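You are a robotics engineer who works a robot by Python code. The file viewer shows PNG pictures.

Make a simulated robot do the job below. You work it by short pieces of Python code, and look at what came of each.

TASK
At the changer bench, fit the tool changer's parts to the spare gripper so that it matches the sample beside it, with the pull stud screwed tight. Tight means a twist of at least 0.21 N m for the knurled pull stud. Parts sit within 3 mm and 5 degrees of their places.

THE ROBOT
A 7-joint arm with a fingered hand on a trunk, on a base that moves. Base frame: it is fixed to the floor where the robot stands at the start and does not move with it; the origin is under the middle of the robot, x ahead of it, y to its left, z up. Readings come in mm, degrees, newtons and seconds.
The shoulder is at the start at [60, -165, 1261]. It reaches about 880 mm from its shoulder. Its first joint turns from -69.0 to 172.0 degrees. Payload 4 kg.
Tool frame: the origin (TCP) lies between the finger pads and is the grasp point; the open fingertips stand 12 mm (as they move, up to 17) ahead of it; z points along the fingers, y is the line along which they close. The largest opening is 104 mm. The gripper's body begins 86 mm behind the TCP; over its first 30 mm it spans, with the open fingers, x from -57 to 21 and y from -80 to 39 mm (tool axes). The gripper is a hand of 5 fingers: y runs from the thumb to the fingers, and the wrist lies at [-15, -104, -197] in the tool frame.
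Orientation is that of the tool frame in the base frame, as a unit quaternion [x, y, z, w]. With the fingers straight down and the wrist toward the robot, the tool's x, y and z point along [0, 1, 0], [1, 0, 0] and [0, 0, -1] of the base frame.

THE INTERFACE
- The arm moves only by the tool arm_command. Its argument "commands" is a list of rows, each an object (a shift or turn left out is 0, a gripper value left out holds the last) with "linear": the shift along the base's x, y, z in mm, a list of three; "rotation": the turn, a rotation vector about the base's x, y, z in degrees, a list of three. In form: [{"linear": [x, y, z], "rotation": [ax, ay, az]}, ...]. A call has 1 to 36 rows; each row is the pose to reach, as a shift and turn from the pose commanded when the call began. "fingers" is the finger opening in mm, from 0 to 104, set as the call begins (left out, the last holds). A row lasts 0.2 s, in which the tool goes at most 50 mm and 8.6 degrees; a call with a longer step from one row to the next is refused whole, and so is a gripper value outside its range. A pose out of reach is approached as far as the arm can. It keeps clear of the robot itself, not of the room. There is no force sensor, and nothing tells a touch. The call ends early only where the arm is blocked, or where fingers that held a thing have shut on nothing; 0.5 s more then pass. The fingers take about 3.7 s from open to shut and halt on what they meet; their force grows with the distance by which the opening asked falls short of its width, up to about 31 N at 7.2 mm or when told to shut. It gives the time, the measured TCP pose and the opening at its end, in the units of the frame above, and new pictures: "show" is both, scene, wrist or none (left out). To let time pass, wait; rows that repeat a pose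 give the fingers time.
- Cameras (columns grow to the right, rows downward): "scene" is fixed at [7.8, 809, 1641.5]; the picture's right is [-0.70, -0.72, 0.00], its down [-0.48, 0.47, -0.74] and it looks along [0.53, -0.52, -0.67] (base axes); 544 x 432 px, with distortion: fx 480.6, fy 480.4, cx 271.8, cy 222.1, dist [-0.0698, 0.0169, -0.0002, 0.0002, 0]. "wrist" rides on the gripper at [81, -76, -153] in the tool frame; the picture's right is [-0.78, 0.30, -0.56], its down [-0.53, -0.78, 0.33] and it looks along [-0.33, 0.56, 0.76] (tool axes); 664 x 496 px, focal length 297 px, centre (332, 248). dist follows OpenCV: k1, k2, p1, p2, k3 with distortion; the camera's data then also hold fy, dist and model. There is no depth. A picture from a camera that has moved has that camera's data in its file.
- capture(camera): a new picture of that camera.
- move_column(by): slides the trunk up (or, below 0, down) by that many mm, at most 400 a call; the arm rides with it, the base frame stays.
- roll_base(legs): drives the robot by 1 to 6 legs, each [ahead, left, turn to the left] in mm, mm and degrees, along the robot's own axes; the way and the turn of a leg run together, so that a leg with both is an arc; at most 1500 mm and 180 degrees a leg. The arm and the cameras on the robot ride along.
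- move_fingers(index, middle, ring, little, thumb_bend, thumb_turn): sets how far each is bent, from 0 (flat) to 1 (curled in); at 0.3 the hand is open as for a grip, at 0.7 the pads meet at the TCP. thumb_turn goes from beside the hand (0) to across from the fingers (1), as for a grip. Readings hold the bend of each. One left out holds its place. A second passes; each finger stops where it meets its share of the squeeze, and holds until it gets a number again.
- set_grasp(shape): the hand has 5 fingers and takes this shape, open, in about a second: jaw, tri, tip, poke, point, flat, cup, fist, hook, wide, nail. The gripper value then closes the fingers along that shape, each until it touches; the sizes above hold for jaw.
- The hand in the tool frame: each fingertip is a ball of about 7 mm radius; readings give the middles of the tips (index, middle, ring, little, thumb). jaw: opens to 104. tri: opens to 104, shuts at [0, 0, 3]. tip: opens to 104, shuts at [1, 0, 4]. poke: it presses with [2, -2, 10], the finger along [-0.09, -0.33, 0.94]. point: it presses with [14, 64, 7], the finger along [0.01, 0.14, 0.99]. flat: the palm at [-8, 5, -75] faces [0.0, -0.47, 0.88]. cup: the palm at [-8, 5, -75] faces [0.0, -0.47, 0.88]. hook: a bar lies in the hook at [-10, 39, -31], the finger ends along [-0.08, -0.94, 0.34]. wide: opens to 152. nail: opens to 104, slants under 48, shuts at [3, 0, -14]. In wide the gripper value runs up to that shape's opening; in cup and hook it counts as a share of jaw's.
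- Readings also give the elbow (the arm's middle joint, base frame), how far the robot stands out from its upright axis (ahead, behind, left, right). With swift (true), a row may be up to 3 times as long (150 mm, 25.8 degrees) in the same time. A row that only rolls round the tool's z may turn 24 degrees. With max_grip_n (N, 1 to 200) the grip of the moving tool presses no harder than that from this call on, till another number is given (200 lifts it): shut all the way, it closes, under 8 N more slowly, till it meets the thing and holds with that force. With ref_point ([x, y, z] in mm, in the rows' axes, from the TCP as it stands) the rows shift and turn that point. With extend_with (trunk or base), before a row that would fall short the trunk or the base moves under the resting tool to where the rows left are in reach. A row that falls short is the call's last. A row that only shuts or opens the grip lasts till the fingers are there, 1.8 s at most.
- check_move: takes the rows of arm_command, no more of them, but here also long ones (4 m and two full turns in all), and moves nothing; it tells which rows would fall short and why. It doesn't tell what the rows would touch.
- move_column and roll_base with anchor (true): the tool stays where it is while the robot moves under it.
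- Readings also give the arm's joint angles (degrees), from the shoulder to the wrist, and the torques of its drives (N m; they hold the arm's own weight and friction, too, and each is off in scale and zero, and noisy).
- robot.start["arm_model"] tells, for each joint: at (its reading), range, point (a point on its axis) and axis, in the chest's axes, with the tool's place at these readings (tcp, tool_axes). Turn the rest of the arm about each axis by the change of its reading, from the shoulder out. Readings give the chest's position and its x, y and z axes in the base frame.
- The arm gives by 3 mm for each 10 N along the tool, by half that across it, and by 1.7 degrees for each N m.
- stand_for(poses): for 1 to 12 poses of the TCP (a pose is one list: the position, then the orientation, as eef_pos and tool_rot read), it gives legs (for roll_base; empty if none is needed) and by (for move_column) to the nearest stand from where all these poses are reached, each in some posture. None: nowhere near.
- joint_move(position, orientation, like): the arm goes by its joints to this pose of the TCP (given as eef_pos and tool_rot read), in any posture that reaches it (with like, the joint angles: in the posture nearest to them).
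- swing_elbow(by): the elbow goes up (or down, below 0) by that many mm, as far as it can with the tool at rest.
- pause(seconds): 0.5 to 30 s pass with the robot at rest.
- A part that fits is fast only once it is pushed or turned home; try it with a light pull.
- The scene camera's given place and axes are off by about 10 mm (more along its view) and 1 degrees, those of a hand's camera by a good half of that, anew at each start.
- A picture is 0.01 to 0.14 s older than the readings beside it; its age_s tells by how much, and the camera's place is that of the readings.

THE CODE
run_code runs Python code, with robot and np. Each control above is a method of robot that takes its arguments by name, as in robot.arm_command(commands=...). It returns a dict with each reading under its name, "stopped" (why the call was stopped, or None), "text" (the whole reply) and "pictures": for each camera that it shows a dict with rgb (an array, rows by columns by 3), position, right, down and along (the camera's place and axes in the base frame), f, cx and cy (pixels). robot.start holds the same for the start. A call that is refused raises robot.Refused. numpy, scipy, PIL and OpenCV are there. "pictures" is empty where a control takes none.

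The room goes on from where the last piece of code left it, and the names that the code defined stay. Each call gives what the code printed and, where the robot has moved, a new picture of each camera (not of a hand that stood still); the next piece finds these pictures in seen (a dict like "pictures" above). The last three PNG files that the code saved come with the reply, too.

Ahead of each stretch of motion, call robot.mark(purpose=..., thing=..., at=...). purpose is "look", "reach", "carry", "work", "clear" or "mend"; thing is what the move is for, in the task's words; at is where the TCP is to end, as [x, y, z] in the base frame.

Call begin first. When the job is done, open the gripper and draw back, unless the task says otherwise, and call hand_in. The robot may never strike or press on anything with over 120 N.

Request:
begin()

```text
The code runs in /workdir/runs/start0.
time: 0.0
eef_pos: [440.0, -268.6, 1140.1]
tool_rot: [0.707, 0.708, 0.001, 0.0]
opening: 103.9
shape: jaw
bend: [0.3, 0.3, 0.3, 0.3, 0.3, 0.97]
fingertips: [[5.6, 57.9, 3.4], [-11.0, 59.6, 3.5], [-27.6, 57.7, -0.2], [-43.3, 57.1, -19.1], [-0.7, -59.4, 1.6]]
joint angles: [80.3, 83.8, -63.0, 132.1, -106.8, 78.8, -131.2]
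joint torques: [5.78, 1.41, 6.52, -0.92, -0.4, -0.43, -0.01]
elbow: [114.1, -501.8, 1261.0]
trunk travel left (down, up): [-756.0, 154.0]
robot x, y, heading: [2.8, 2.0, 0.0]
stands out: [514.0, 240.0, 240.0, 576.0]
chest position: [1.0, -5.1, 1261.1]
chest axes: [[1.0, 0.0, -0.0014], [0.0, 1.0, 0.0035], [0.0014, -0.0035, 1.0]]
at 0 s; pictures: scene, wrist
```

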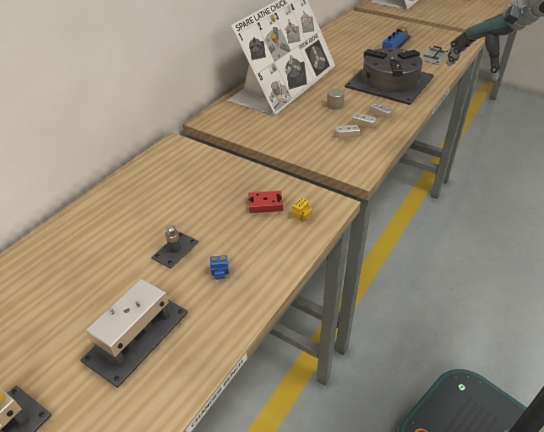

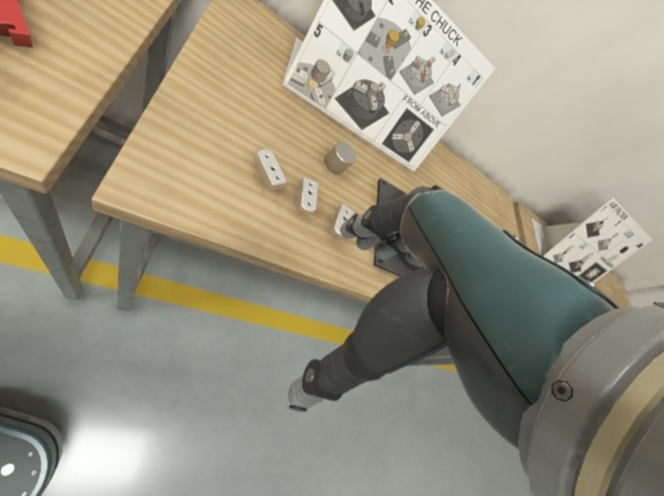

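```python
from PIL import Image
import cv2, os
s=robot.start
print(s.keys())
for k,v in s.items():
    if k not in('pictures','text'): print(k,v)
for c,p in s['pictures'].items():
    print(c,{k:(v if k!='rgb' else v.shape) for k,v in p.items()})
def save(p,name,box=None,sc=2):
    im=Image.fromarray(p['rgb'] if isinstance(p,dict) else p)
    if box: im=im.crop(box)
    im=im.resize((int(im.width*sc),int(im.height*sc)),Image.BICUBIC); im.save(name)
save(s['pictures']['scene'],'a.png',sc=2.5)
save(s['pictures']['scene'],'b.png',box=(60,170,330,400),sc=5)
```

```text
dict_keys(['stopped', 'text', 'time', 'eef_pos', 'tool_rot', 'opening', 'shape', 'bend', 'fingertips', 'joint angles', 'joint torques', 'elbow', 'trunk travel left (down, up)', 'robot x, y, heading', 'stands out', 'chest position', 'chest axes', 'pictures', 'arm_model'])
stopped None
time 0.0
eef_pos [440.0, -268.6, 1140.1]
tool_rot [0.707, 0.708, 0.001, 0.0]
opening 103.9
shape jaw
bend [0.3, 0.3, 0.3, 0.3, 0.3, 0.97]
fingertips [[5.6, 57.9, 3.4], [-11.0, 59.6, 3.5], [-27.6, 57.7, -0.2], [-43.3, 57.1, -19.1], [-0.7, -59.4, 1.6]]
joint angles [80.3, 83.8, -63.0, 132.1, -106.8, 78.8, -131.2]
joint torques [5.78, 1.41, 6.52, -0.92, -0.4, -0.43, -0.01]
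elbow [114.1, -501.8, 1261.0]
trunk travel left (down, up) [-756.0, 154.0]
robot x, y, heading [2.8, 2.0, 0.0]
stands out [514.0, 240.0, 240.0, 576.0]
chest position [1.0, -5.1, 1261.1]
chest axes [[1.0, 0.0, -0.0014], [0.0, 1.0, 0.0035], [0.0014, -0.0035, 1.0]]
arm_model {'at': [80.27, 83.79, -62.99, 132.11, -106.83, 78.84, -131.24], 'range': [[-66.0, 170.0], [-23.0, 147.0], [-147.0, 147.0], [2.0, 144.0], [-164.0, 164.0], [-115.0, 115.0], [-172.0, 172.0]], 'point': [[58.2, -90.6, 0.3], [58.2, -160.6, 0.6], [69.1, -262.0, -0.9], [113.5, -496.7, 1.6], [192.6, -434.4, 29.1], [330.3, -273.6, 79.4], [363.4, -273.9, 35.6]], 'axis': [[0.0, -1.0, 0.0035], [-0.1676, -0.0035, -0.9858], [0.1066, -0.9942, -0.0146], [-0.2957, -0.0457, 0.9542], [0.6327, 0.7389, 0.2315], [-0.5994, 0.6567, -0.4577], [0.6034, -0.005, -0.7974]], 'slides': [False, False, False, False, False, False, False], 'tcp': [435.1, -259.9, -117.7], 'tool_axes': [[0.0003, 1.0, -0.006], [1.0, -0.0003, 0.002], [0.002, -0.006, -1.0]]}
scene {'position': array([   7.8,  809. , 1641.5]), 'right': array([-0.6978, -0.7163,  0.    ]), 'down': array([-0.4793,  0.4669, -0.7432]), 'along': array([ 0.5324, -0.5186, -0.6691]), 'f': 480.6, 'cx': 271.8, 'cy': 222.1, 'fy': 480.4, 'dist': array([-0.0698,  0.0169, -0.0002,  0.0002,  0.    ]), 'model': 'radial', 'age_s': 0.041, 'rgb': (432, 544, 3)}
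wrist {'position': array([ 360.9, -186. , 1293. ]), 'right': array([ 0.2967, -0.7766,  0.5558]), 'down': array([-0.7767, -0.5348, -0.3327]), 'along': array([ 0.5555, -0.333 , -0.7619]), 'f': 296.8, 'cx': 332.0, 'cy': 248.0, 'age_s': 0.024, 'rgb': (496, 664, 3)}
at 0 s; pictures: a.png, b.png
```

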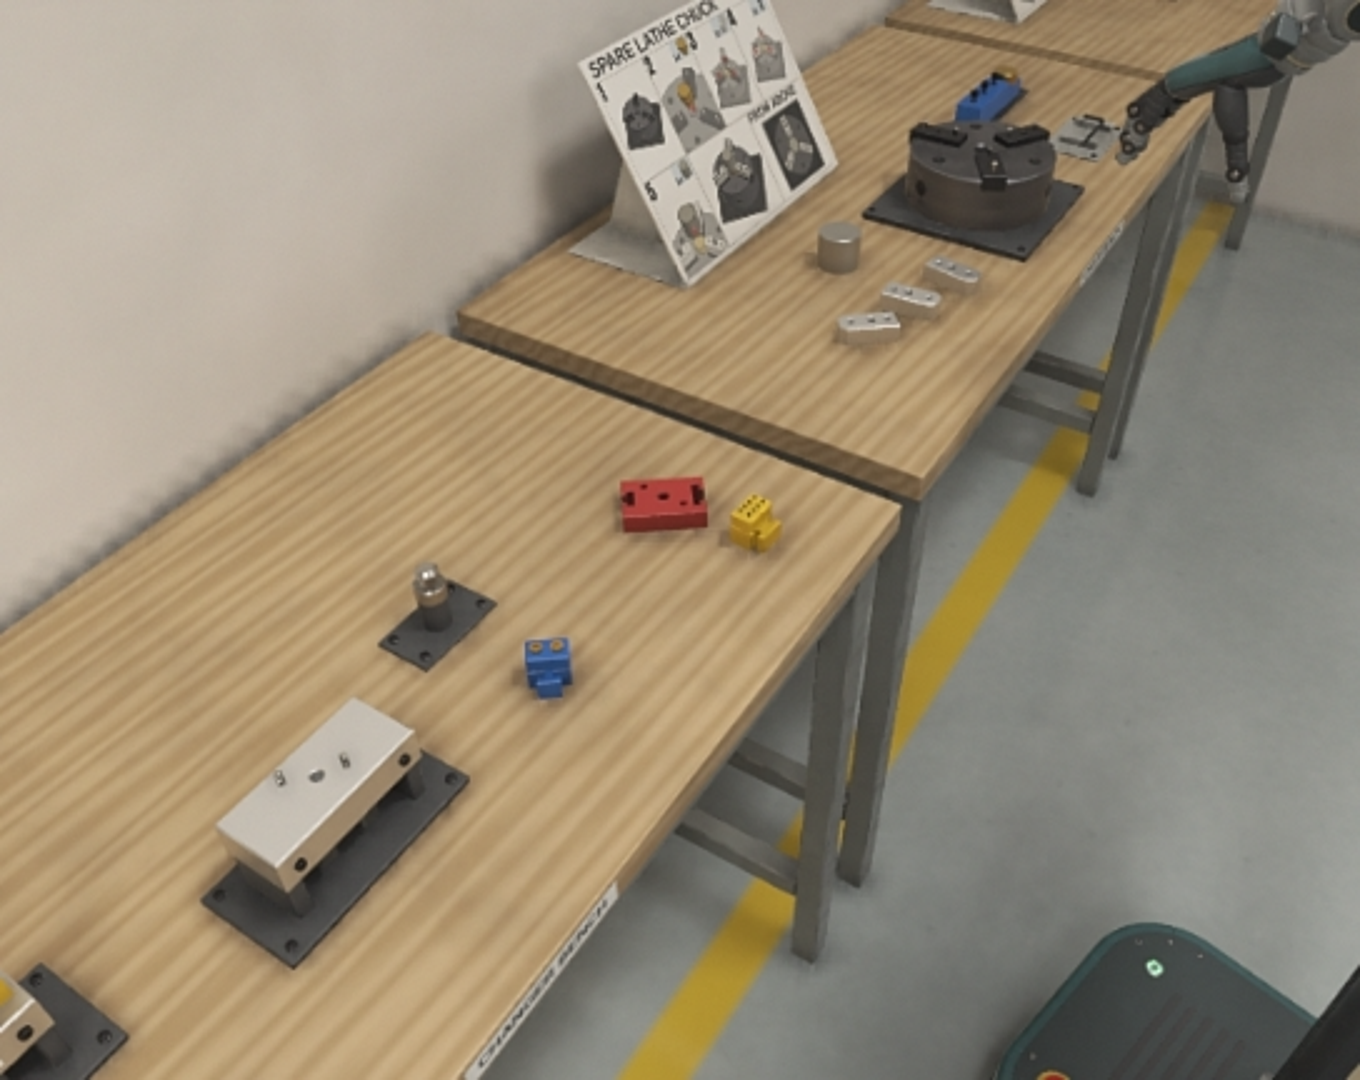

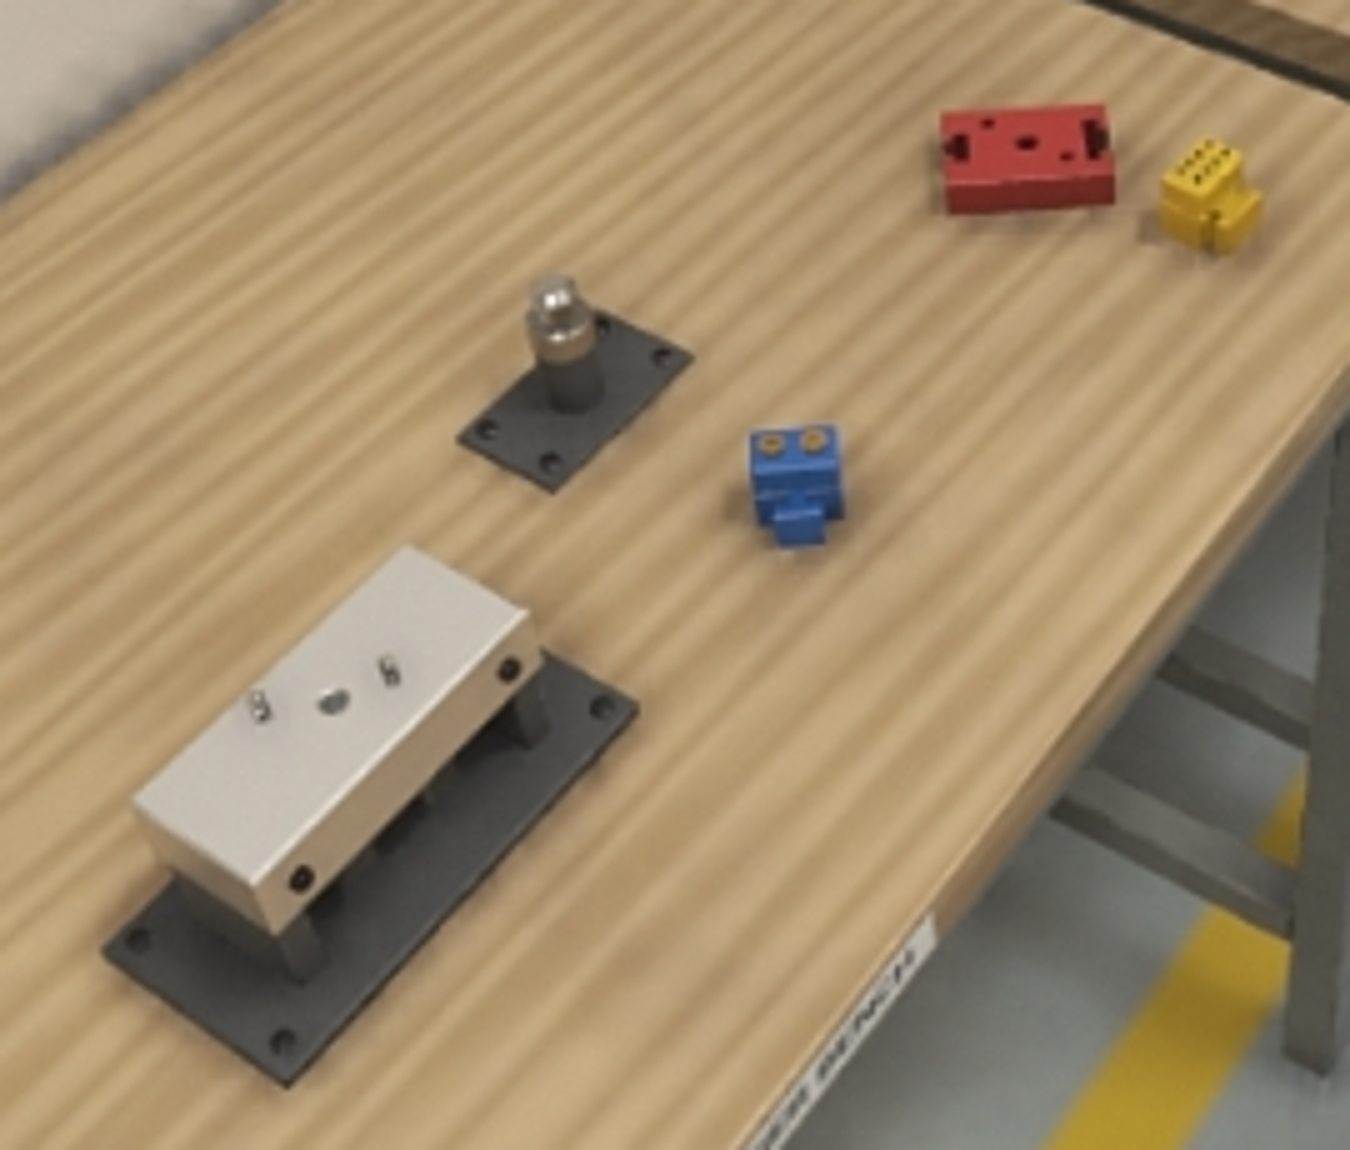

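```python
from scipy.spatial.transform import Rotation as Rot
np.set_printoptions(precision=2,suppress=True,linewidth=150)
def ray(p,u,v):
    if 'dist' in p:
        K=np.array([[p['f'],0,p['cx']],[0,p['fy'],p['cy']],[0,0,1.]])
        x,y=cv2.undistortPoints(np.array([[[u,v]]],float),K,np.array(p['dist']))[0,0]
    else:
        x,y=(u-p['cx'])/p['f'],(v-p['cy'])/p['f']
    d=np.array(p['right'])*x+np.array(p['down'])*y+np.array(p['along'])
    return np.array(p['position'],float),d/np.linalg.norm(d)
def onz(p,u,v,z):
    o,d=ray(p,u,v); return o+d*(z-o[2])/d[2]
def proj(p,P):
    P=np.atleast_2d(P)-p['position']
    x=P@p['right'];y=P@p['down'];z=P@p['along']
    x=x/z;y=y/z
    if 'dist' in p:
        k1,k2,p1,p2,k3=p['dist'];r2=x*x+y*y;k=1+k1*r2+k2*r2**2+k3*r2**3
        x,y=x*k+2*p1*x*y+p2*(r2+2*x*x),y*k+p1*(r2+2*y*y)+2*p2*x*y
    return np.c_[p['cx']+p['f']*x,p['cy']+p.get('fy',p['f'])*y]
def tri(obs):
    A=np.zeros((3,3));b=np.zeros(3)
    rs=[ray(*o) for o in obs]
    for o,d in rs:
        M=np.eye(3)-np.outer(d,d);A+=M;b+=M@o
    X=np.linalg.solve(A,b)
    return X,[round(float(np.linalg.norm(np.cross(X-o,d))),2) for o,d in rs]
from PIL import ImageDraw
def grid(p,name,box,sc=8,step=10,pts=None,enh=False):
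    a=p['rgb'] if isinstance(p,dict) else p
    im=Image.fromarray(a).crop(box)
    if enh:
        from PIL import ImageOps
        im=ImageOps.autocontrast(im,cutoff=0.5)
    im=im.resize((int(im.width*sc),int(im.height*sc)),Image.BICUBIC)
    d=ImageDraw.Draw(im)
    for u in range((box[0]//step+1)*step,box[2],step):
        x=(u-box[0]+.5)*sc; d.line([x,0,x,8],fill=(255,255,0)); d.text((x+2,8),str(u),fill=(255,255,0))
        for v in range((box[1]//step+1)*step,box[3],step):
            y=(v-box[1]+.5)*sc; d.ellipse([x-1,y-1,x+1,y+1],fill=(0,255,255))
    for v in range((box[1]//step+1)*step,box[3],step):
        y=(v-box[1]+.5)*sc; d.line([0,y,8,y],fill=(255,255,0)); d.text((10,y-4),str(v),fill=(255,255,0))
    if pts is not None:
        for u,v in pts:
            x=(u-box[0]+.5)*sc;y=(v-box[1]+.5)*sc
            d.line([x-5,y,x+5,y],fill=(0,255,0));d.line([x,y-5,x,y+5],fill=(0,255,0))
    im.save(name)
S0=s['pictures']['scene'];W0=s['pictures']['wrist']
print('corner changer',tri([(S0,359.5,203),(W0,45,181)]))
print('corner chuck',tri([(S0,369,191),(W0,92,199)]))
print('cyl top',tri([(S0,335.5,92.5),(W0,345,152)]))
print('leg foot',tri([(S0,323,385),(W0,73,298)]))
grid(W0,'a.png',(0,0,140,240),sc=5)
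grid(S0,'b.png',(235,175,375,235),sc=10)
```

```text
corner changer (array([517.42,   1.72, 868.36]), [2.44, 2.44])
corner chuck (array([524.56, -46.6 , 875.53]), [3.28, 3.28])
cyl top (array([ 853.9 , -301.36,  930.38]), [12.89, 12.89])
leg foot (array([517.04,  56.76,  46.8 ]), [2.45, 2.45])
at 0 s; pictures: a.png, b.png
```

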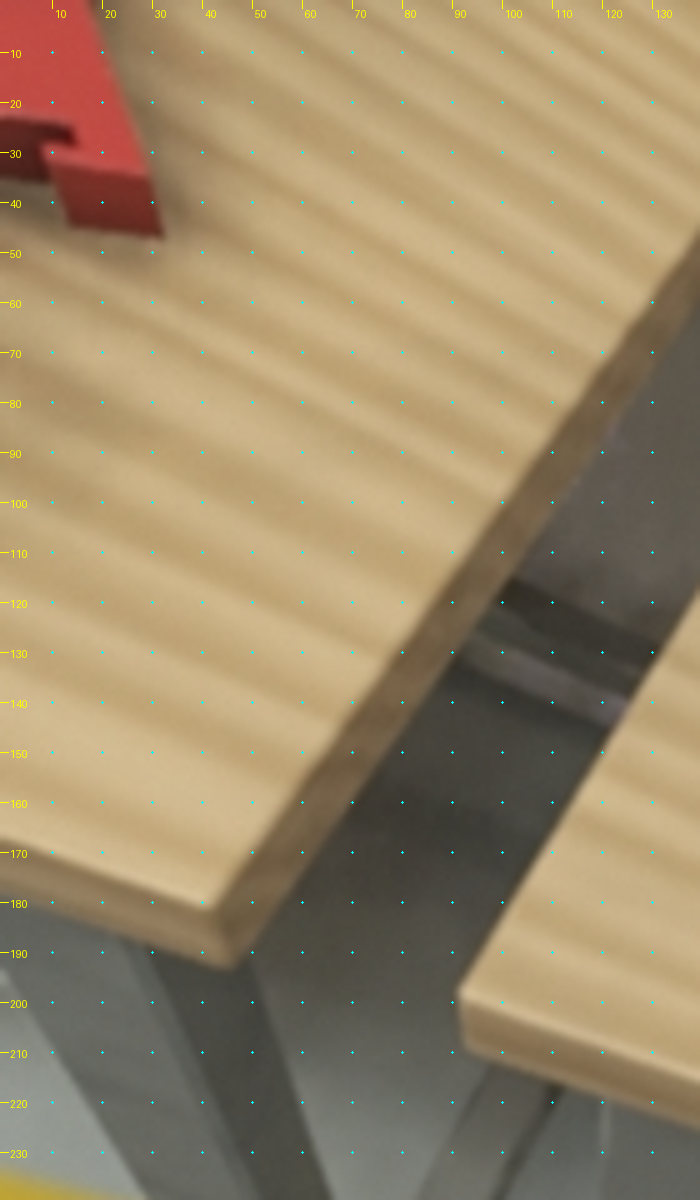

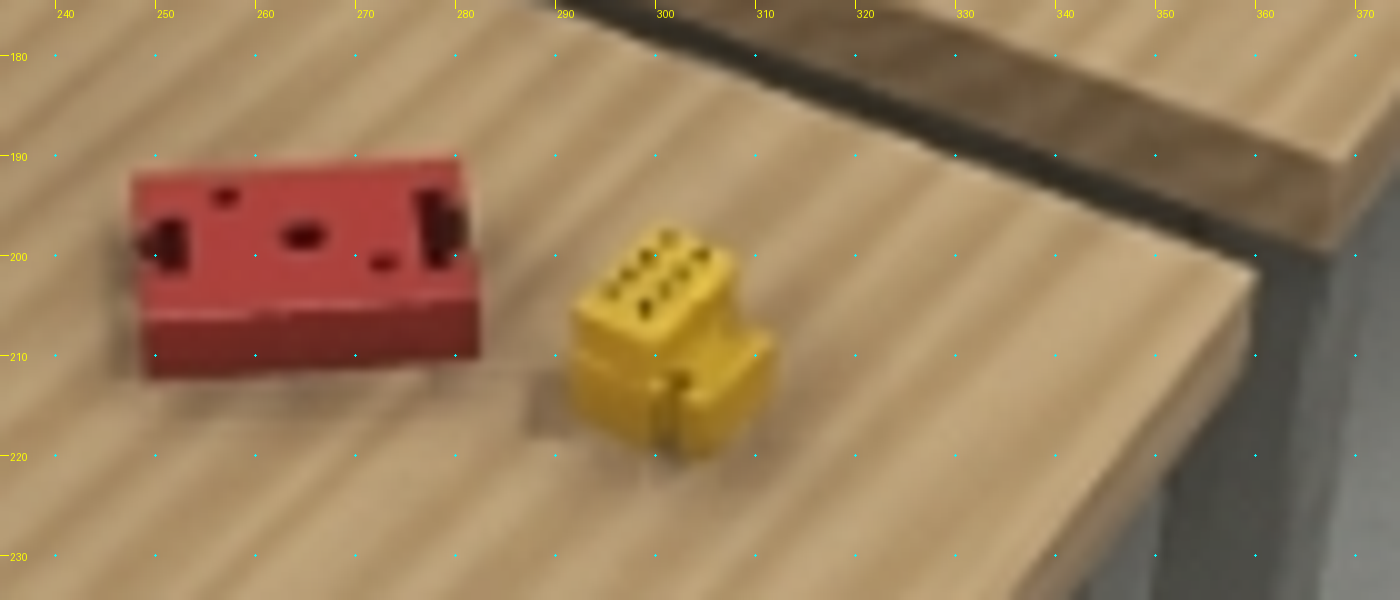

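```python
print('corner changer',tri([(S0,360,201.7),(W0,42,181)]))
print('red corner top',tri([(S0,280.3,190.2),(W0,29,35)]))
ZB=862
for n,(u,v,h) in dict(redA=(247.7,191.9,20),redB=(280.3,190.2,20),redC=(282.2,204.2,20),redD=(248.5,206.2,20),redDb=(249,212.5,0),redCb=(282.3,210.3,0),yel=(300,203,35),blue=(219,259.5,35),stud=(171,229,60),studbase=(174.5,248.5,5),
   g1=(87,331,70),g2=(141.5,279,70),g3=(165.5,292,70),g4=(110,346,70),hole=(126.5,310,70),pin1=(112,313,70),pin2=(138,306,70),b1=(80.5,359.5,5),b2=(117.5,386,5),b3=(187.5,311,5),s3=(51,414,5),s2=(17,386,5),edge=(187,425,0),back=(174,133,0),back2=(0,253,0)).items():
    print(n,onz(S0,u,v,ZB+h))
def ortho(p,z,x0,x1,y0,y1,res=1.0):
    # rows: x decreasing (up = +x), cols: y decreasing (left=+y)
    xs=np.arange(x1,x0,-res);ys=np.arange(y1,y0,-res)
    X,Y=np.meshgrid(xs,ys,indexing='ij')
    uv=proj(p,np.c_[X.ravel(),Y.ravel(),np.full(X.size,z)]).astype(np.float32)
    return cv2.remap(p['rgb'],uv[:,0].reshape(X.shape),uv[:,1].reshape(X.shape),cv2.INTER_CUBIC)
Image.fromarray(ortho(S0,ZB,450,1100,-100,900,0.8)).save('a.png')
grid(S0,'b.png',(0,370,70,432),sc=10)
```

```text
corner changer (array([515.22,   1.93, 873.06]), [3.62, 3.62])
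red corner top (array([668.85, 129.88, 889.36]), [6.56, 6.56])
redA [737.03 184.14 882.  ]
redB [684.16 119.91 882.  ]
redC [641.49 155.96 882.  ]
redD [693.78 220.58 882.  ]
redDb [692.99 220.49 862.  ]
redCb [641.28 155.41 862.  ]
yel [602.09 134.73 897.  ]
blue [593.33 395.91 897.  ]
stud [719.36 426.77 922.  ]
studbase [714.26 430.11 867.  ]
g1 [594.27 697.56 932.  ]
g2 [631.11 558.5  932.  ]
g3 [571.02 543.48 932.  ]
g4 [538.03 683.75 932.  ]
hole [585.71 620.78 932.  ]
pin1 [598.34 643.99 932.  ]
pin2 [578.85 600.16 932.  ]
b1 [598.73 727.79 867.  ]
b2 [504.17 705.97 867.  ]
b3 [551.07 515.86 867.  ]
s3 [536.67 817.2  867.  ]
s2 [628.04 838.43 867.  ]
edge [364.48 658.89 862.  ]
back [1131.07  134.46  862.  ]
back2 [989.62 729.08 862.  ]
at 0 s; pictures: a.png, b.png
```

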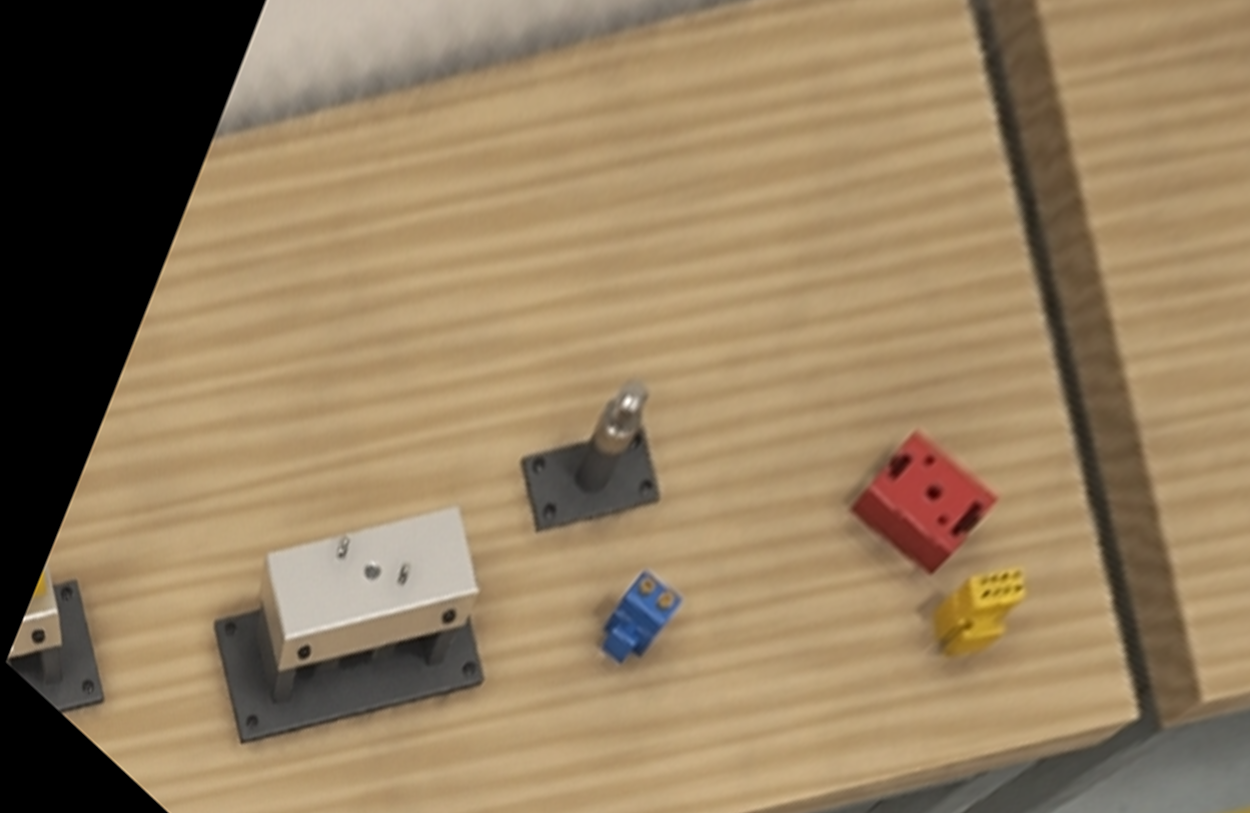

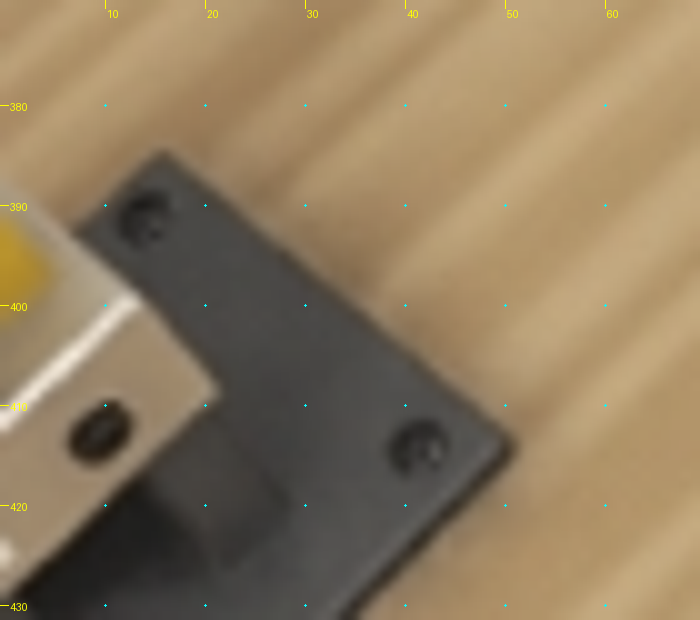

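```python
P0=np.array(s['eef_pos'])
r=robot.check_move(commands=[{'linear':(np.array([560,0,970])-P0).tolist()}]+[{'linear':(np.array([560,0,970])-P0).tolist(),'rotation':[0,0,a]} for a in range(15,181,15)])
print(r)
r=robot.check_move(commands=[{'linear':(np.array([560,0,970])-P0).tolist()}]+[{'linear':(np.array([560,0,970])-P0).tolist(),'rotation':[0,0,-a]} for a in range(15,181,15)])
print(r['text'])
for z in (150,200,250,300): print(z,onz(S0,457,370,z),onz(S0,400,425,z),onz(S0,440,374,z),onz(S0,520,405,z))
```

```text
{'stopped': None, 'text': 'would fall short: row 5, 6, 7, 8, 9, 10, 11, 12, 13 (row 5: joint 7 at its end (1 is at the shoulder); short by 0.0 mm and 3.0 degrees; another posture of the arm reaches the last pose; with extend_with the robot looks for a place from which the rows are in reach)\nfingertips at the last pose, as now bent (base frame): [[499.0, -4.0, 968.0], [498.0, 13.0, 967.0], [498.0, 30.0, 971.0], [500.0, 45.0, 990.0], [616.0, 2.0, 969.0]]', 'would fall short': 'row 5, 6, 7, 8, 9, 10, 11, 12, 13 (row 5: joint 7 at its end (1 is at the shoulder); short by 0.0 mm and 3.0 degrees; another posture of the arm reaches the last pose; with extend_with the robot looks for a place from which the rows are in reach)', 'fingertips at the last pose, as now bent (base frame)': [[499.0, -4.0, 968.0], [498.0, 13.0, 967.0], [498.0, 30.0, 971.0], [500.0, 45.0, 990.0], [616.0, 2.0, 969.0]], 'pictures': {}}
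every row is in reach
fingertips at the last pose, as now bent (base frame): [[499.0, -4.0, 968.0], [498.0, 13.0, 967.0], [498.0, 30.0, 971.0], [500.0, 45.0, 990.0], [616.0, 2.0, 969.0]]
150 [ 188.06 -271.1   150.  ] [214.72  35.97 150.  ] [ 222.34 -214.95  150.  ] [ -31.9  -303.42  150.  ]
200 [ 182.01 -234.89  200.  ] [207.79  61.88 200.  ] [ 215.15 -180.63  200.  ] [ -30.57 -266.13  200.  ]
250 [ 175.97 -198.68  250.  ] [200.85  87.8  250.  ] [ 207.96 -146.3   250.  ] [ -29.24 -228.84  250.  ]
300 [ 169.93 -162.47  300.  ] [193.91 113.71 300.  ] [ 200.77 -111.98  300.  ] [ -27.91 -191.55  300.  ]
at 0 s; pictures: scene, wrist
```

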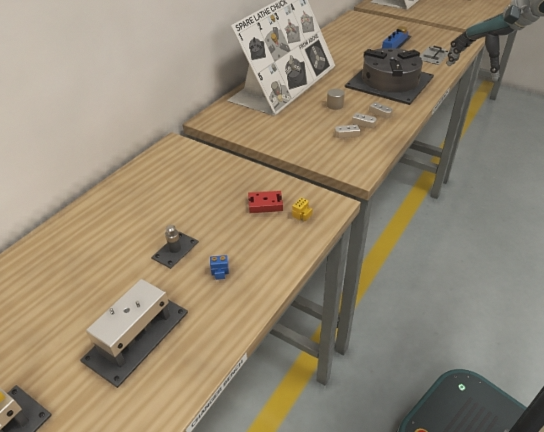

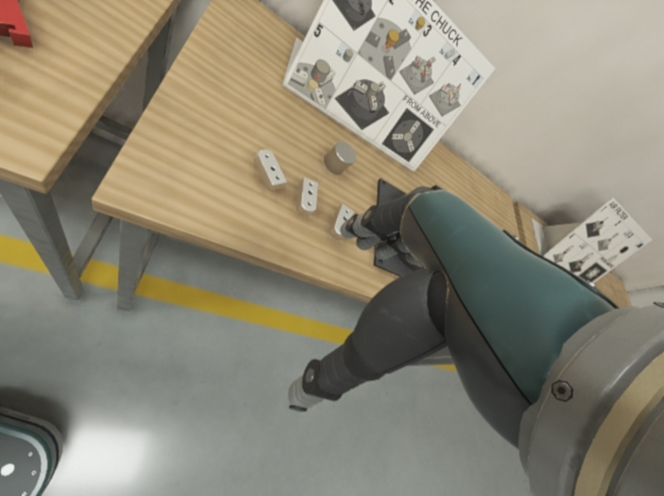

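```python
import re
def firstshort(r):
    t=r.get('would fall short')
    if not t: return None,''
    return int(re.search(r'row (\d+)',t).group(1)), re.search(r'\(row \d+: ([^;(]*)',t).group(1)
for pos in [(450,-350,890),(550,-350,890),(480,-450,890),(570,-450,890),(500,-100,970),(500,0,970),(500,100,970),(570,100,970),(570,-100,970),(650,-200,930),(450,300,1080)]:
    out=[]
    for sg in (1,-1):
        d=(np.array(pos)-P0).tolist()
        r=robot.check_move(commands=[{'linear':d,'rotation':[0,0,sg*a]} for a in range(0,181,10)])
        n,why=firstshort(r)
        out.append((sg*(n-2)*10 if n else sg*180,why))
    print(pos,out)
```

```text
(450, -350, 890) [(20, 'joint 7 at its end '), (-180, '')]
(550, -350, 890) [(20, 'joint 7 at its end '), (-180, '')]
(480, -450, 890) [(0, 'joint 7 at its end '), (-180, '')]
(570, -450, 890) [(0, 'joint 7 at its end '), (-150, 'joint 4 at its end ')]
(500, -100, 970) [(50, 'joint 7 at its end '), (-180, '')]
(500, 0, 970) [(60, 'joint 7 at its end '), (-180, '')]
(500, 100, 970) [(70, 'joint 7 at its end '), (-180, '')]
(570, 100, 970) [(60, 'joint 7 at its end '), (-110, 'joint 2, 6 at its end ')]
(570, -100, 970) [(40, 'joint 7 at its end '), (-180, '')]
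(650, -200, 930) [(30, 'joint 7 at its end '), (-130, 'joint 4 at its end ')]
(450, 300, 1080) [(80, 'joint 7 at its end '), (-10, 'joint 2 at its end ')]
at 0 s; pictures: scene, wrist
```

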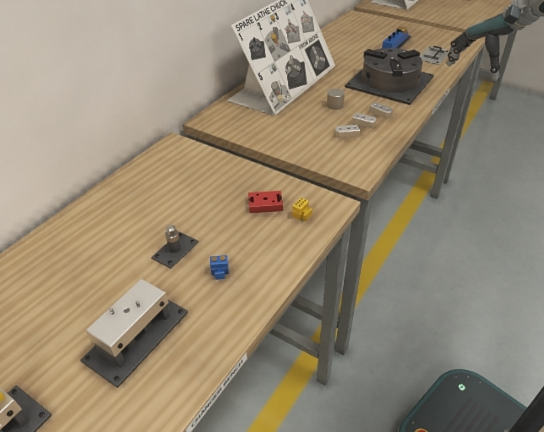

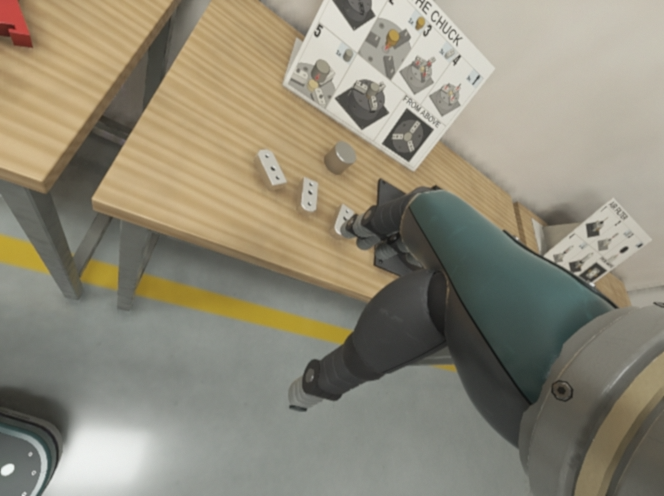

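```python
robot.mark(purpose="reach",thing="the tool changer's parts at the changer bench",at=[581,292,1140])
r=robot.roll_base(legs=[[143,439,13.3]])
print(r['text'])
for c,p in r['pictures'].items():
    print(c,{k:(v if k!='rgb' else v.shape) for k,v in p.items()})
```

```text
time: 2.6
eef_pos: [578.5, 288.7, 1141.1]
tool_rot: [0.622, 0.783, -0.002, -0.001]
opening: 103.9
shape: jaw
bend: [0.3, 0.3, 0.3, 0.3, 0.3, 0.97]
fingertips: [[5.6, 57.9, 3.4], [-11.0, 59.6, 3.5], [-27.6, 57.7, -0.2], [-43.3, 57.1, -19.1], [-0.7, -59.4, 1.6]]
joint angles: [80.2, 84.4, -63.0, 132.1, -106.5, 78.5, -131.7]
joint torques: [5.32, 1.97, 6.18, -1.19, -0.35, -0.45, -0.06]
elbow: [315.0, -13.5, 1259.9]
trunk travel left (down, up): [-756.0, 154.0]
robot x, y, heading: [94.2, 447.7, 13.0]
stands out: [515.0, 240.0, 240.0, 573.0]
chest position: [95.8, 449.3, 1260.3]
chest axes: [[0.9743, 0.2253, -0.0025], [-0.2253, 0.9743, 0.001], [0.0027, -0.0004, 1.0]]
scene {'position': array([   7.8,  809. , 1641.5]), 'right': array([-0.7 , -0.72,  0.  ]), 'down': array([-0.48,  0.47, -0.74]), 'along': array([ 0.53, -0.52, -0.67]), 'f': 480.6, 'cx': 271.8, 'cy': 222.1, 'fy': 480.4, 'dist': array([-0.07,  0.02, -0.  ,  0.  ,  0.  ]), 'model': 'radial', 'age_s': 0.031, 'rgb': (432, 544, 3)}
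at 3 s; pictures: scene, wrist
```

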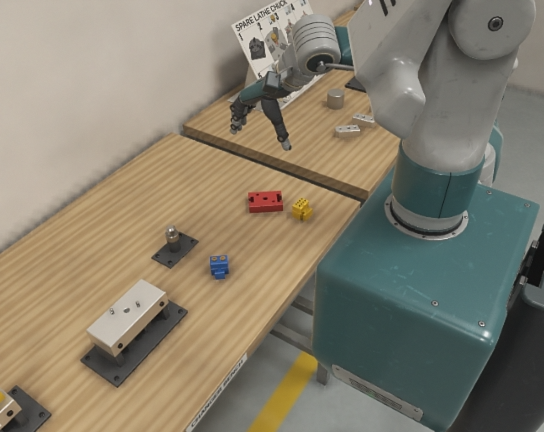

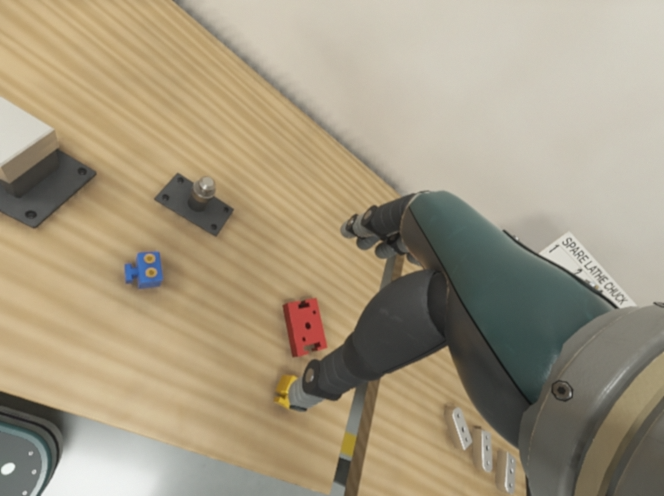

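```python
W1=seen['wrist'];S1=seen['scene']
print({k:(v if k!='rgb' else v.shape) for k,v in W1.items()})
print('stud top',tri([(S0,171,228.5),(W1,206,183)]))
print('grip corner',tri([(S0,141.5,279),(W1,55,129)]))
print('base corner',tri([(S0,187.5,311),(W1,35,227)]))
print('red hole',tri([(S0,264.8,198),(W1,307.5,325.5)]))
print('blue port',tri([(S0,213.7,258.2),(W1,150,258)]),tri([(S0,222.3,257.5),(W1,151,272)]))
grid(W1,'a.png',(110,160,250,300),sc=7)
grid(W1,'b.png',(260,285,360,420),sc=7)
```

```text
{'position': array([ 487.3,  350.3, 1293.7]), 'right': array([ 0.47, -0.69,  0.55]), 'down': array([-0.64, -0.7 , -0.33]), 'along': array([ 0.61, -0.2 , -0.76]), 'f': 296.8, 'cx': 332.0, 'cy': 248.0, 'age_s': 0.046, 'rgb': (496, 664, 3)}
stud top (array([692.98, 441.01, 950.47]), [0.37, 0.37])
grip corner (array([616.23, 565.33, 950.66]), [1.24, 1.24])
base corner (array([546.79, 521.33, 877.87]), [3.32, 3.32])
red hole (array([648.  , 215.88, 932.65]), [5.52, 5.52])
blue port (array([587.95, 415.54, 920.61]), [2.61, 2.61]) (array([576.52, 402.53, 921.91]), [3.2, 3.2])
at 3 s; pictures: a.png, b.png
```

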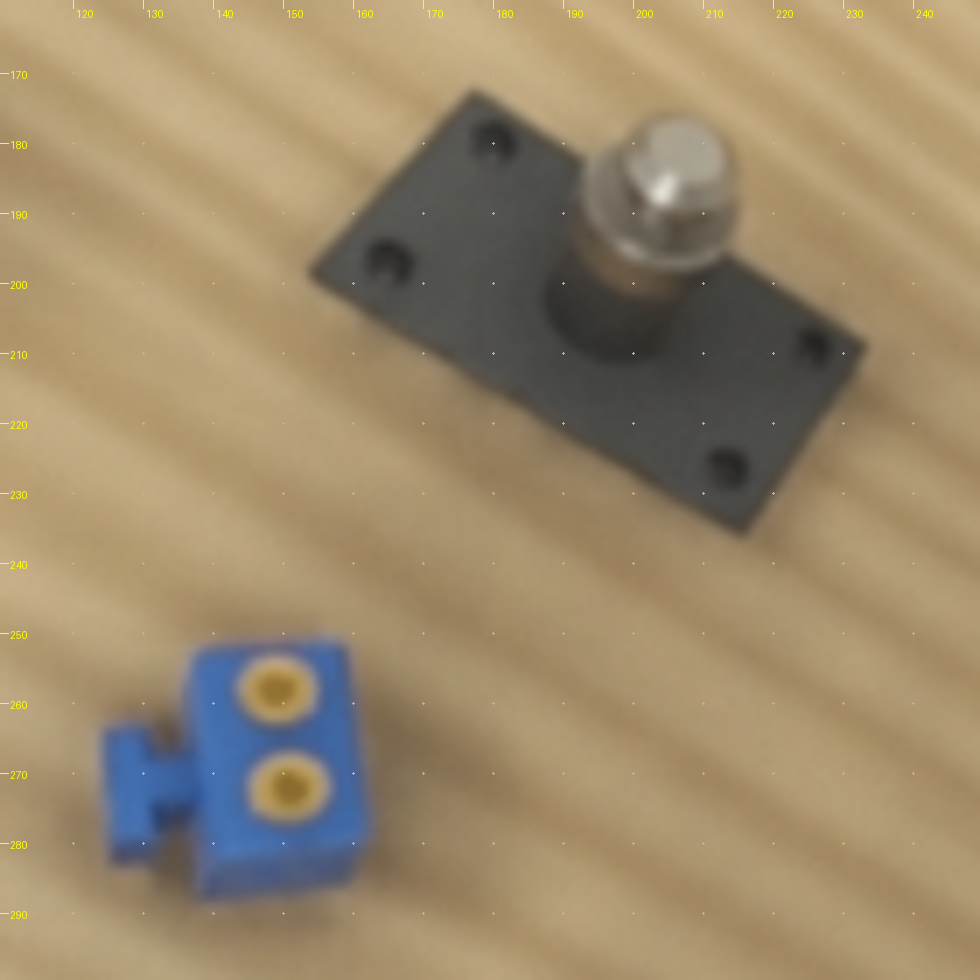

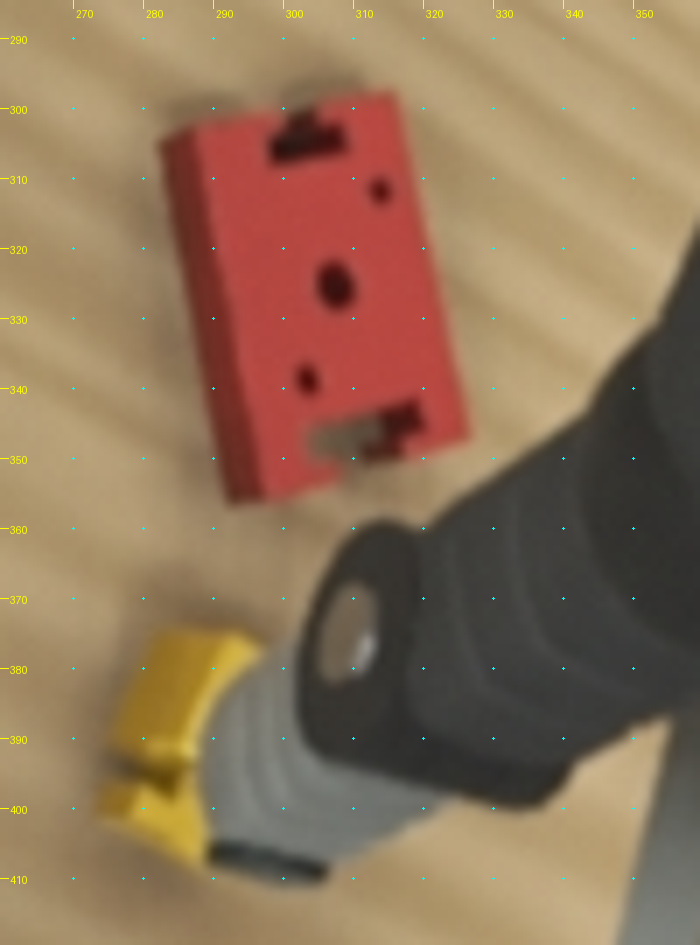

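```python
from scipy.interpolate import PchipInterpolator
R0=np.array([[0,1,0],[1,0,0],[0,0,-1.]]).T
def Rz(a): return Rot.from_euler('z',a,degrees=True).as_matrix()
def Rt(psi): return Rz(psi)@R0
def yawof(R): return np.degrees(np.arctan2(R[1,1]-R[0,0],R[0,1]+R[1,0]))
last=r
CMD=dict(p=np.array(r['eef_pos'],float),psi=yawof(Rot.from_quat(r['tool_rot']).as_matrix()))
print(CMD)
VIEWS={}
VIEWS['W1']=dict(W1,eef=np.array(r['eef_pos']),q=np.array(r['tool_rot']),tips=np.array(r['fingertips']),j=r['joint angles'])
def mkrows(wps,v=42,w=8.0,ease=True,hold=0):
    # wps: list of (x,y,z,psi); smooth path through them
    Q=np.array([list(CMD['p'])+[CMD['psi']]]+[list(x) for x in wps],float)
    d=np.maximum(np.linalg.norm(np.diff(Q[:,:3],axis=0),axis=1)/v,np.abs(np.diff(Q[:,3]))/w)+1e-6
    t=np.r_[0,np.cumsum(d)]
    f=PchipInterpolator(t,Q)
    tt=np.linspace(0,t[-1],1500);qq=f(tt)
    dd=np.maximum(np.linalg.norm(np.diff(qq[:,:3],axis=0),axis=1)/v,np.abs(np.diff(qq[:,3]))/w)+1e-9
    ss=np.r_[0,np.cumsum(dd)];L=ss[-1]
    n=max(1,int(np.ceil(L-1e-3)))
    while True:
        wt=np.ones(n)
        if ease and n>=3: wt[0]=.55;wt[-1]=.45
        if L<=wt.sum()+1e-3: break
        n+=1
    sn=np.cumsum(wt)/wt.sum()*L
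    q=f(np.interp(sn,ss,tt));q[-1]=Q[-1]
    q=np.r_[q,np.repeat(q[-1:],hold,0)]
    return [{'linear':(x[:3]-Q[0,:3]).round(3).tolist(),'rotation':[0,0,round(float(x[3]-Q[0,3]),3)]} for x in q],Q[-1]
def rep(r):
    R=Rot.from_quat(r['tool_rot']).as_matrix()
    print('t',r['time'],'stopped',r['stopped'],'eef',r['eef_pos'],'yaw %.2f'%yawof(R),'z-axis',np.degrees(R[:2,2]),'| cmd',CMD['p'],round(CMD['psi'],2),'err',np.array(r['eef_pos'])-CMD['p'],'open',r['opening'])
    print('   j',r['joint angles'],'tq',r['joint torques'],'trunk',r['trunk travel left (down, up)'])
def store(name,r):
    VIEWS[name]=dict(r['pictures']['wrist'],eef=np.array(r['eef_pos']),q=np.array(r['tool_rot']),tips=np.array(r['fingertips']),j=r['joint angles'],cmd=(CMD['p'].copy(),CMD['psi']),scene=r['pictures'].get('scene'))
def go(wps,name=None,v=42,w=8.0,hold=0,ease=True,quiet=False,**kw):
    global last
    if np.ndim(wps)==1: wps=[wps]
    rows,e=mkrows(wps,v,w,ease,hold)
    if name: kw['show']='both'
    r=robot.arm_command(commands=rows,**kw)
    last=r
    CMD['p']=e[:3].copy();CMD['psi']=e[3]
    if r['stopped'] or 'short' in r['text']: print('!!',r['text'])
    if name: store(name,r)
    if not quiet: rep(r)
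    return r
def chk(wps,**kw):
    if np.ndim(wps)==1: wps=[wps]
    rows,e=mkrows(wps,**kw)
    r=robot.check_move(commands=rows); print(len(rows),r['text'].split('\n')[0]); return 'would fall short' not in r
if chk([(590,560,1095,45),(530,820,1090,75)]):
    robot.mark(purpose="look",thing="the sample beside the spare gripper",at=[530,820,1090])
    go((590,560,1095,45),'A')
    go((530,820,1090,75),'B')
    save(VIEWS['A'],'a.png',sc=2);save(VIEWS['B'],'b.png',sc=2)
```

```text
{'p': array([ 578.5,  288.7, 1141.1]), 'psi': np.float64(13.074105868545123)}
14 every row is in reach
t 5.2 stopped None eef [588.5, 559.7, 1095.3] yaw 44.57 z-axis [-0.15 -0.06] | cmd [ 590.  560. 1095.] 45.0 err [-1.5 -0.3  0.3] open 103.9
   j [79.7, 39.6, -71.9, 117.5, -117.7, 77.1, -135.5] tq [11.04, 0.03, 6.96, 0.3, -0.44, -0.37, 0.05] trunk [-756.0, 154.0]
t 7.4 stopped None eef [530.1, 822.8, 1089.8] yaw 74.83 z-axis [0.02 0.11] | cmd [ 530.  820. 1090.] 75.0 err [ 0.1  2.8 -0.2] open 103.9
   j [83.6, -0.7, -77.0, 81.3, -110.7, 66.7, -160.3] tq [12.89, -0.43, 7.43, 0.93, -0.24, -0.62, 0.03] trunk [-756.0, 154.0]
at 7 s; pictures: scene, wrist, a.png, b.png
```

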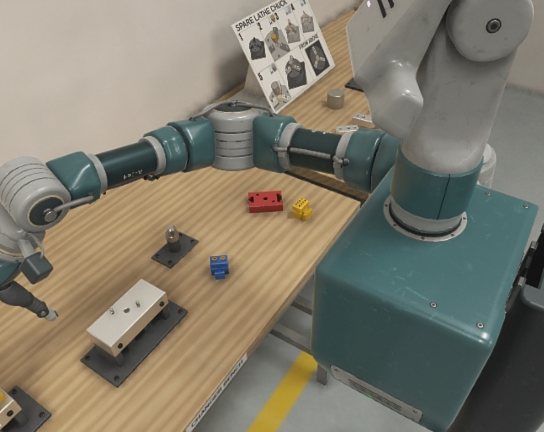

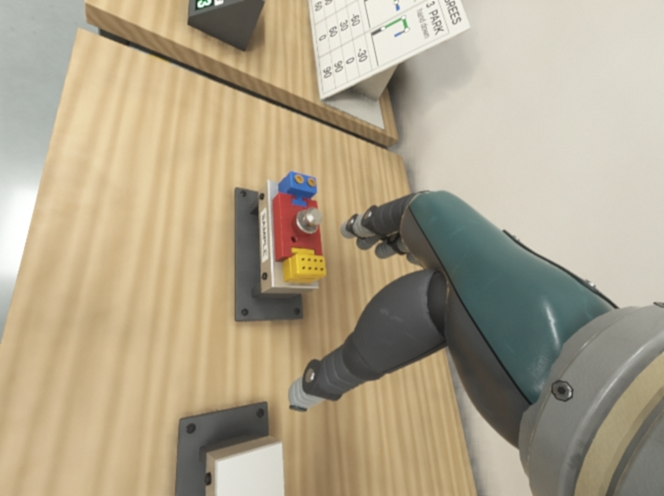

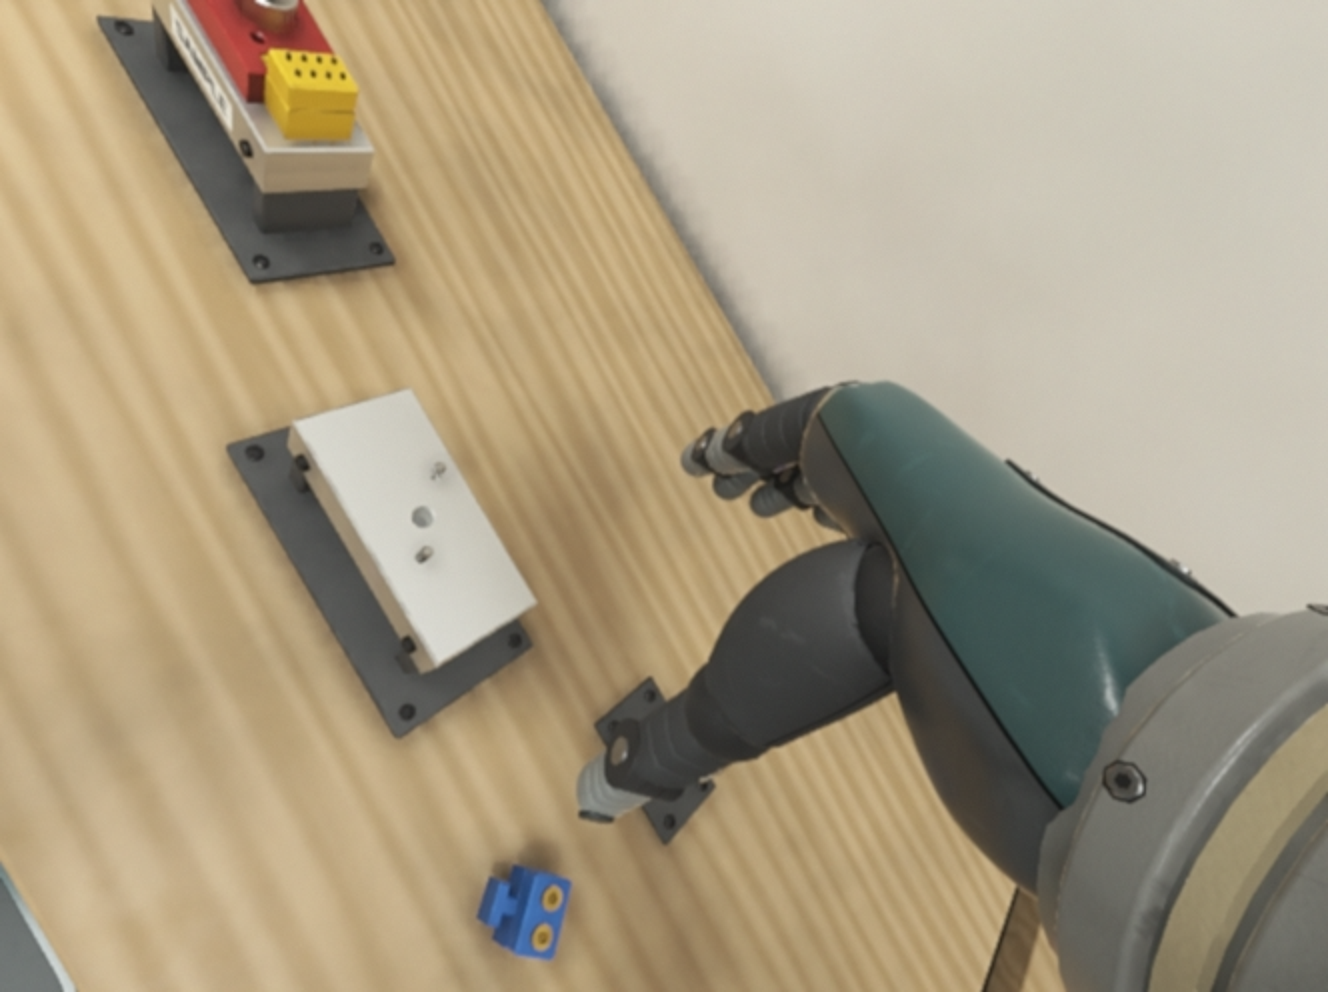

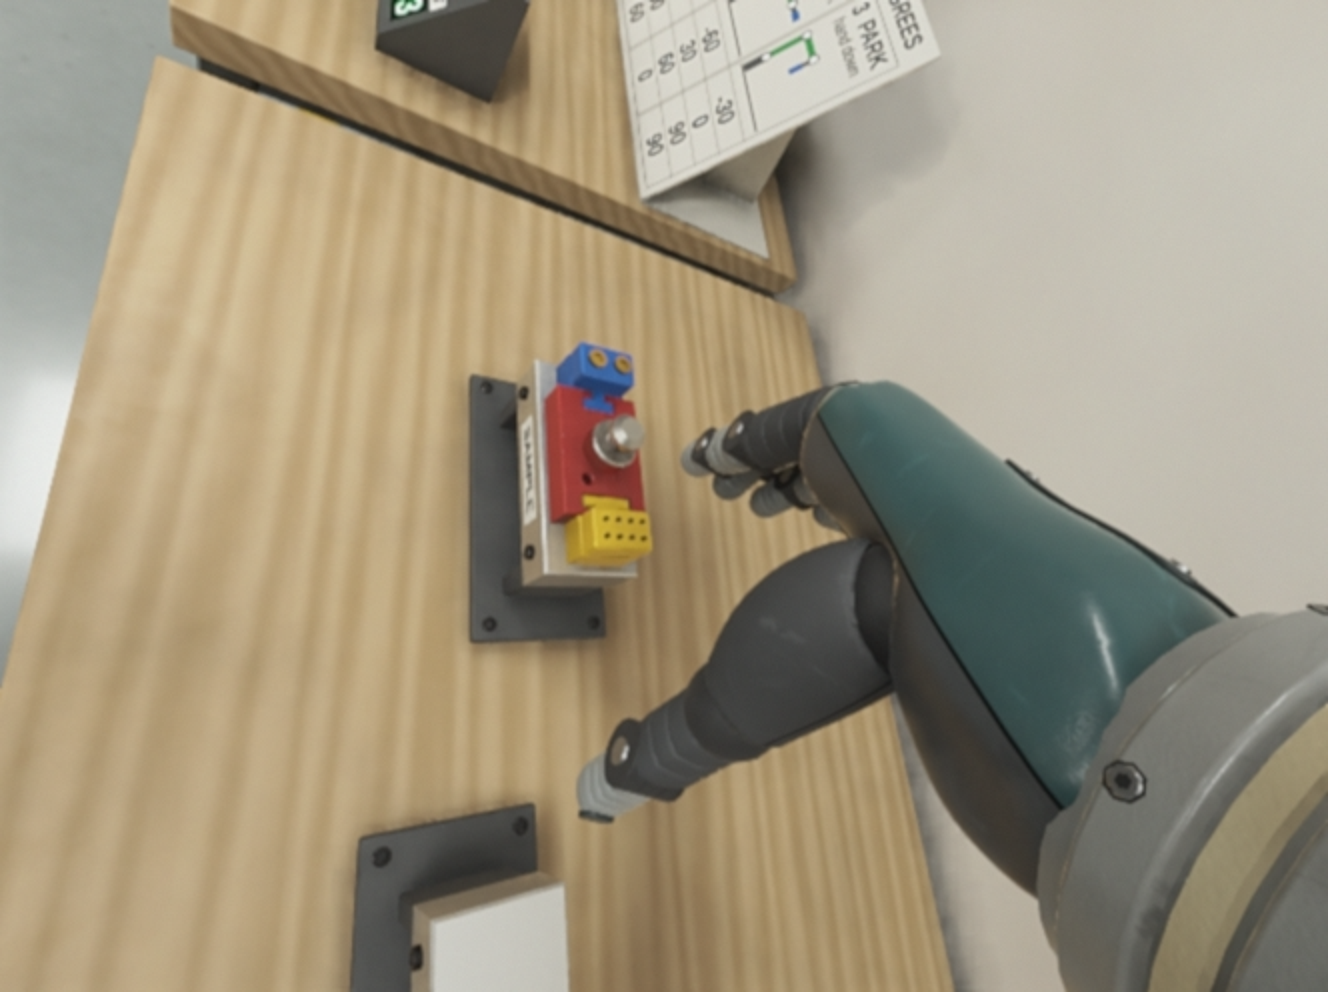

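```python
A=VIEWS['A'];B=VIEWS['B']
grid(B,'a.png',(225,160,345,330),sc=7)
grid(A,'b.png',(105,185,280,375),sc=6)
grid(A,'c.png',(40,0,210,150),sc=7)
```

```text
at 7 s; pictures: a.png, b.png, c.png
```

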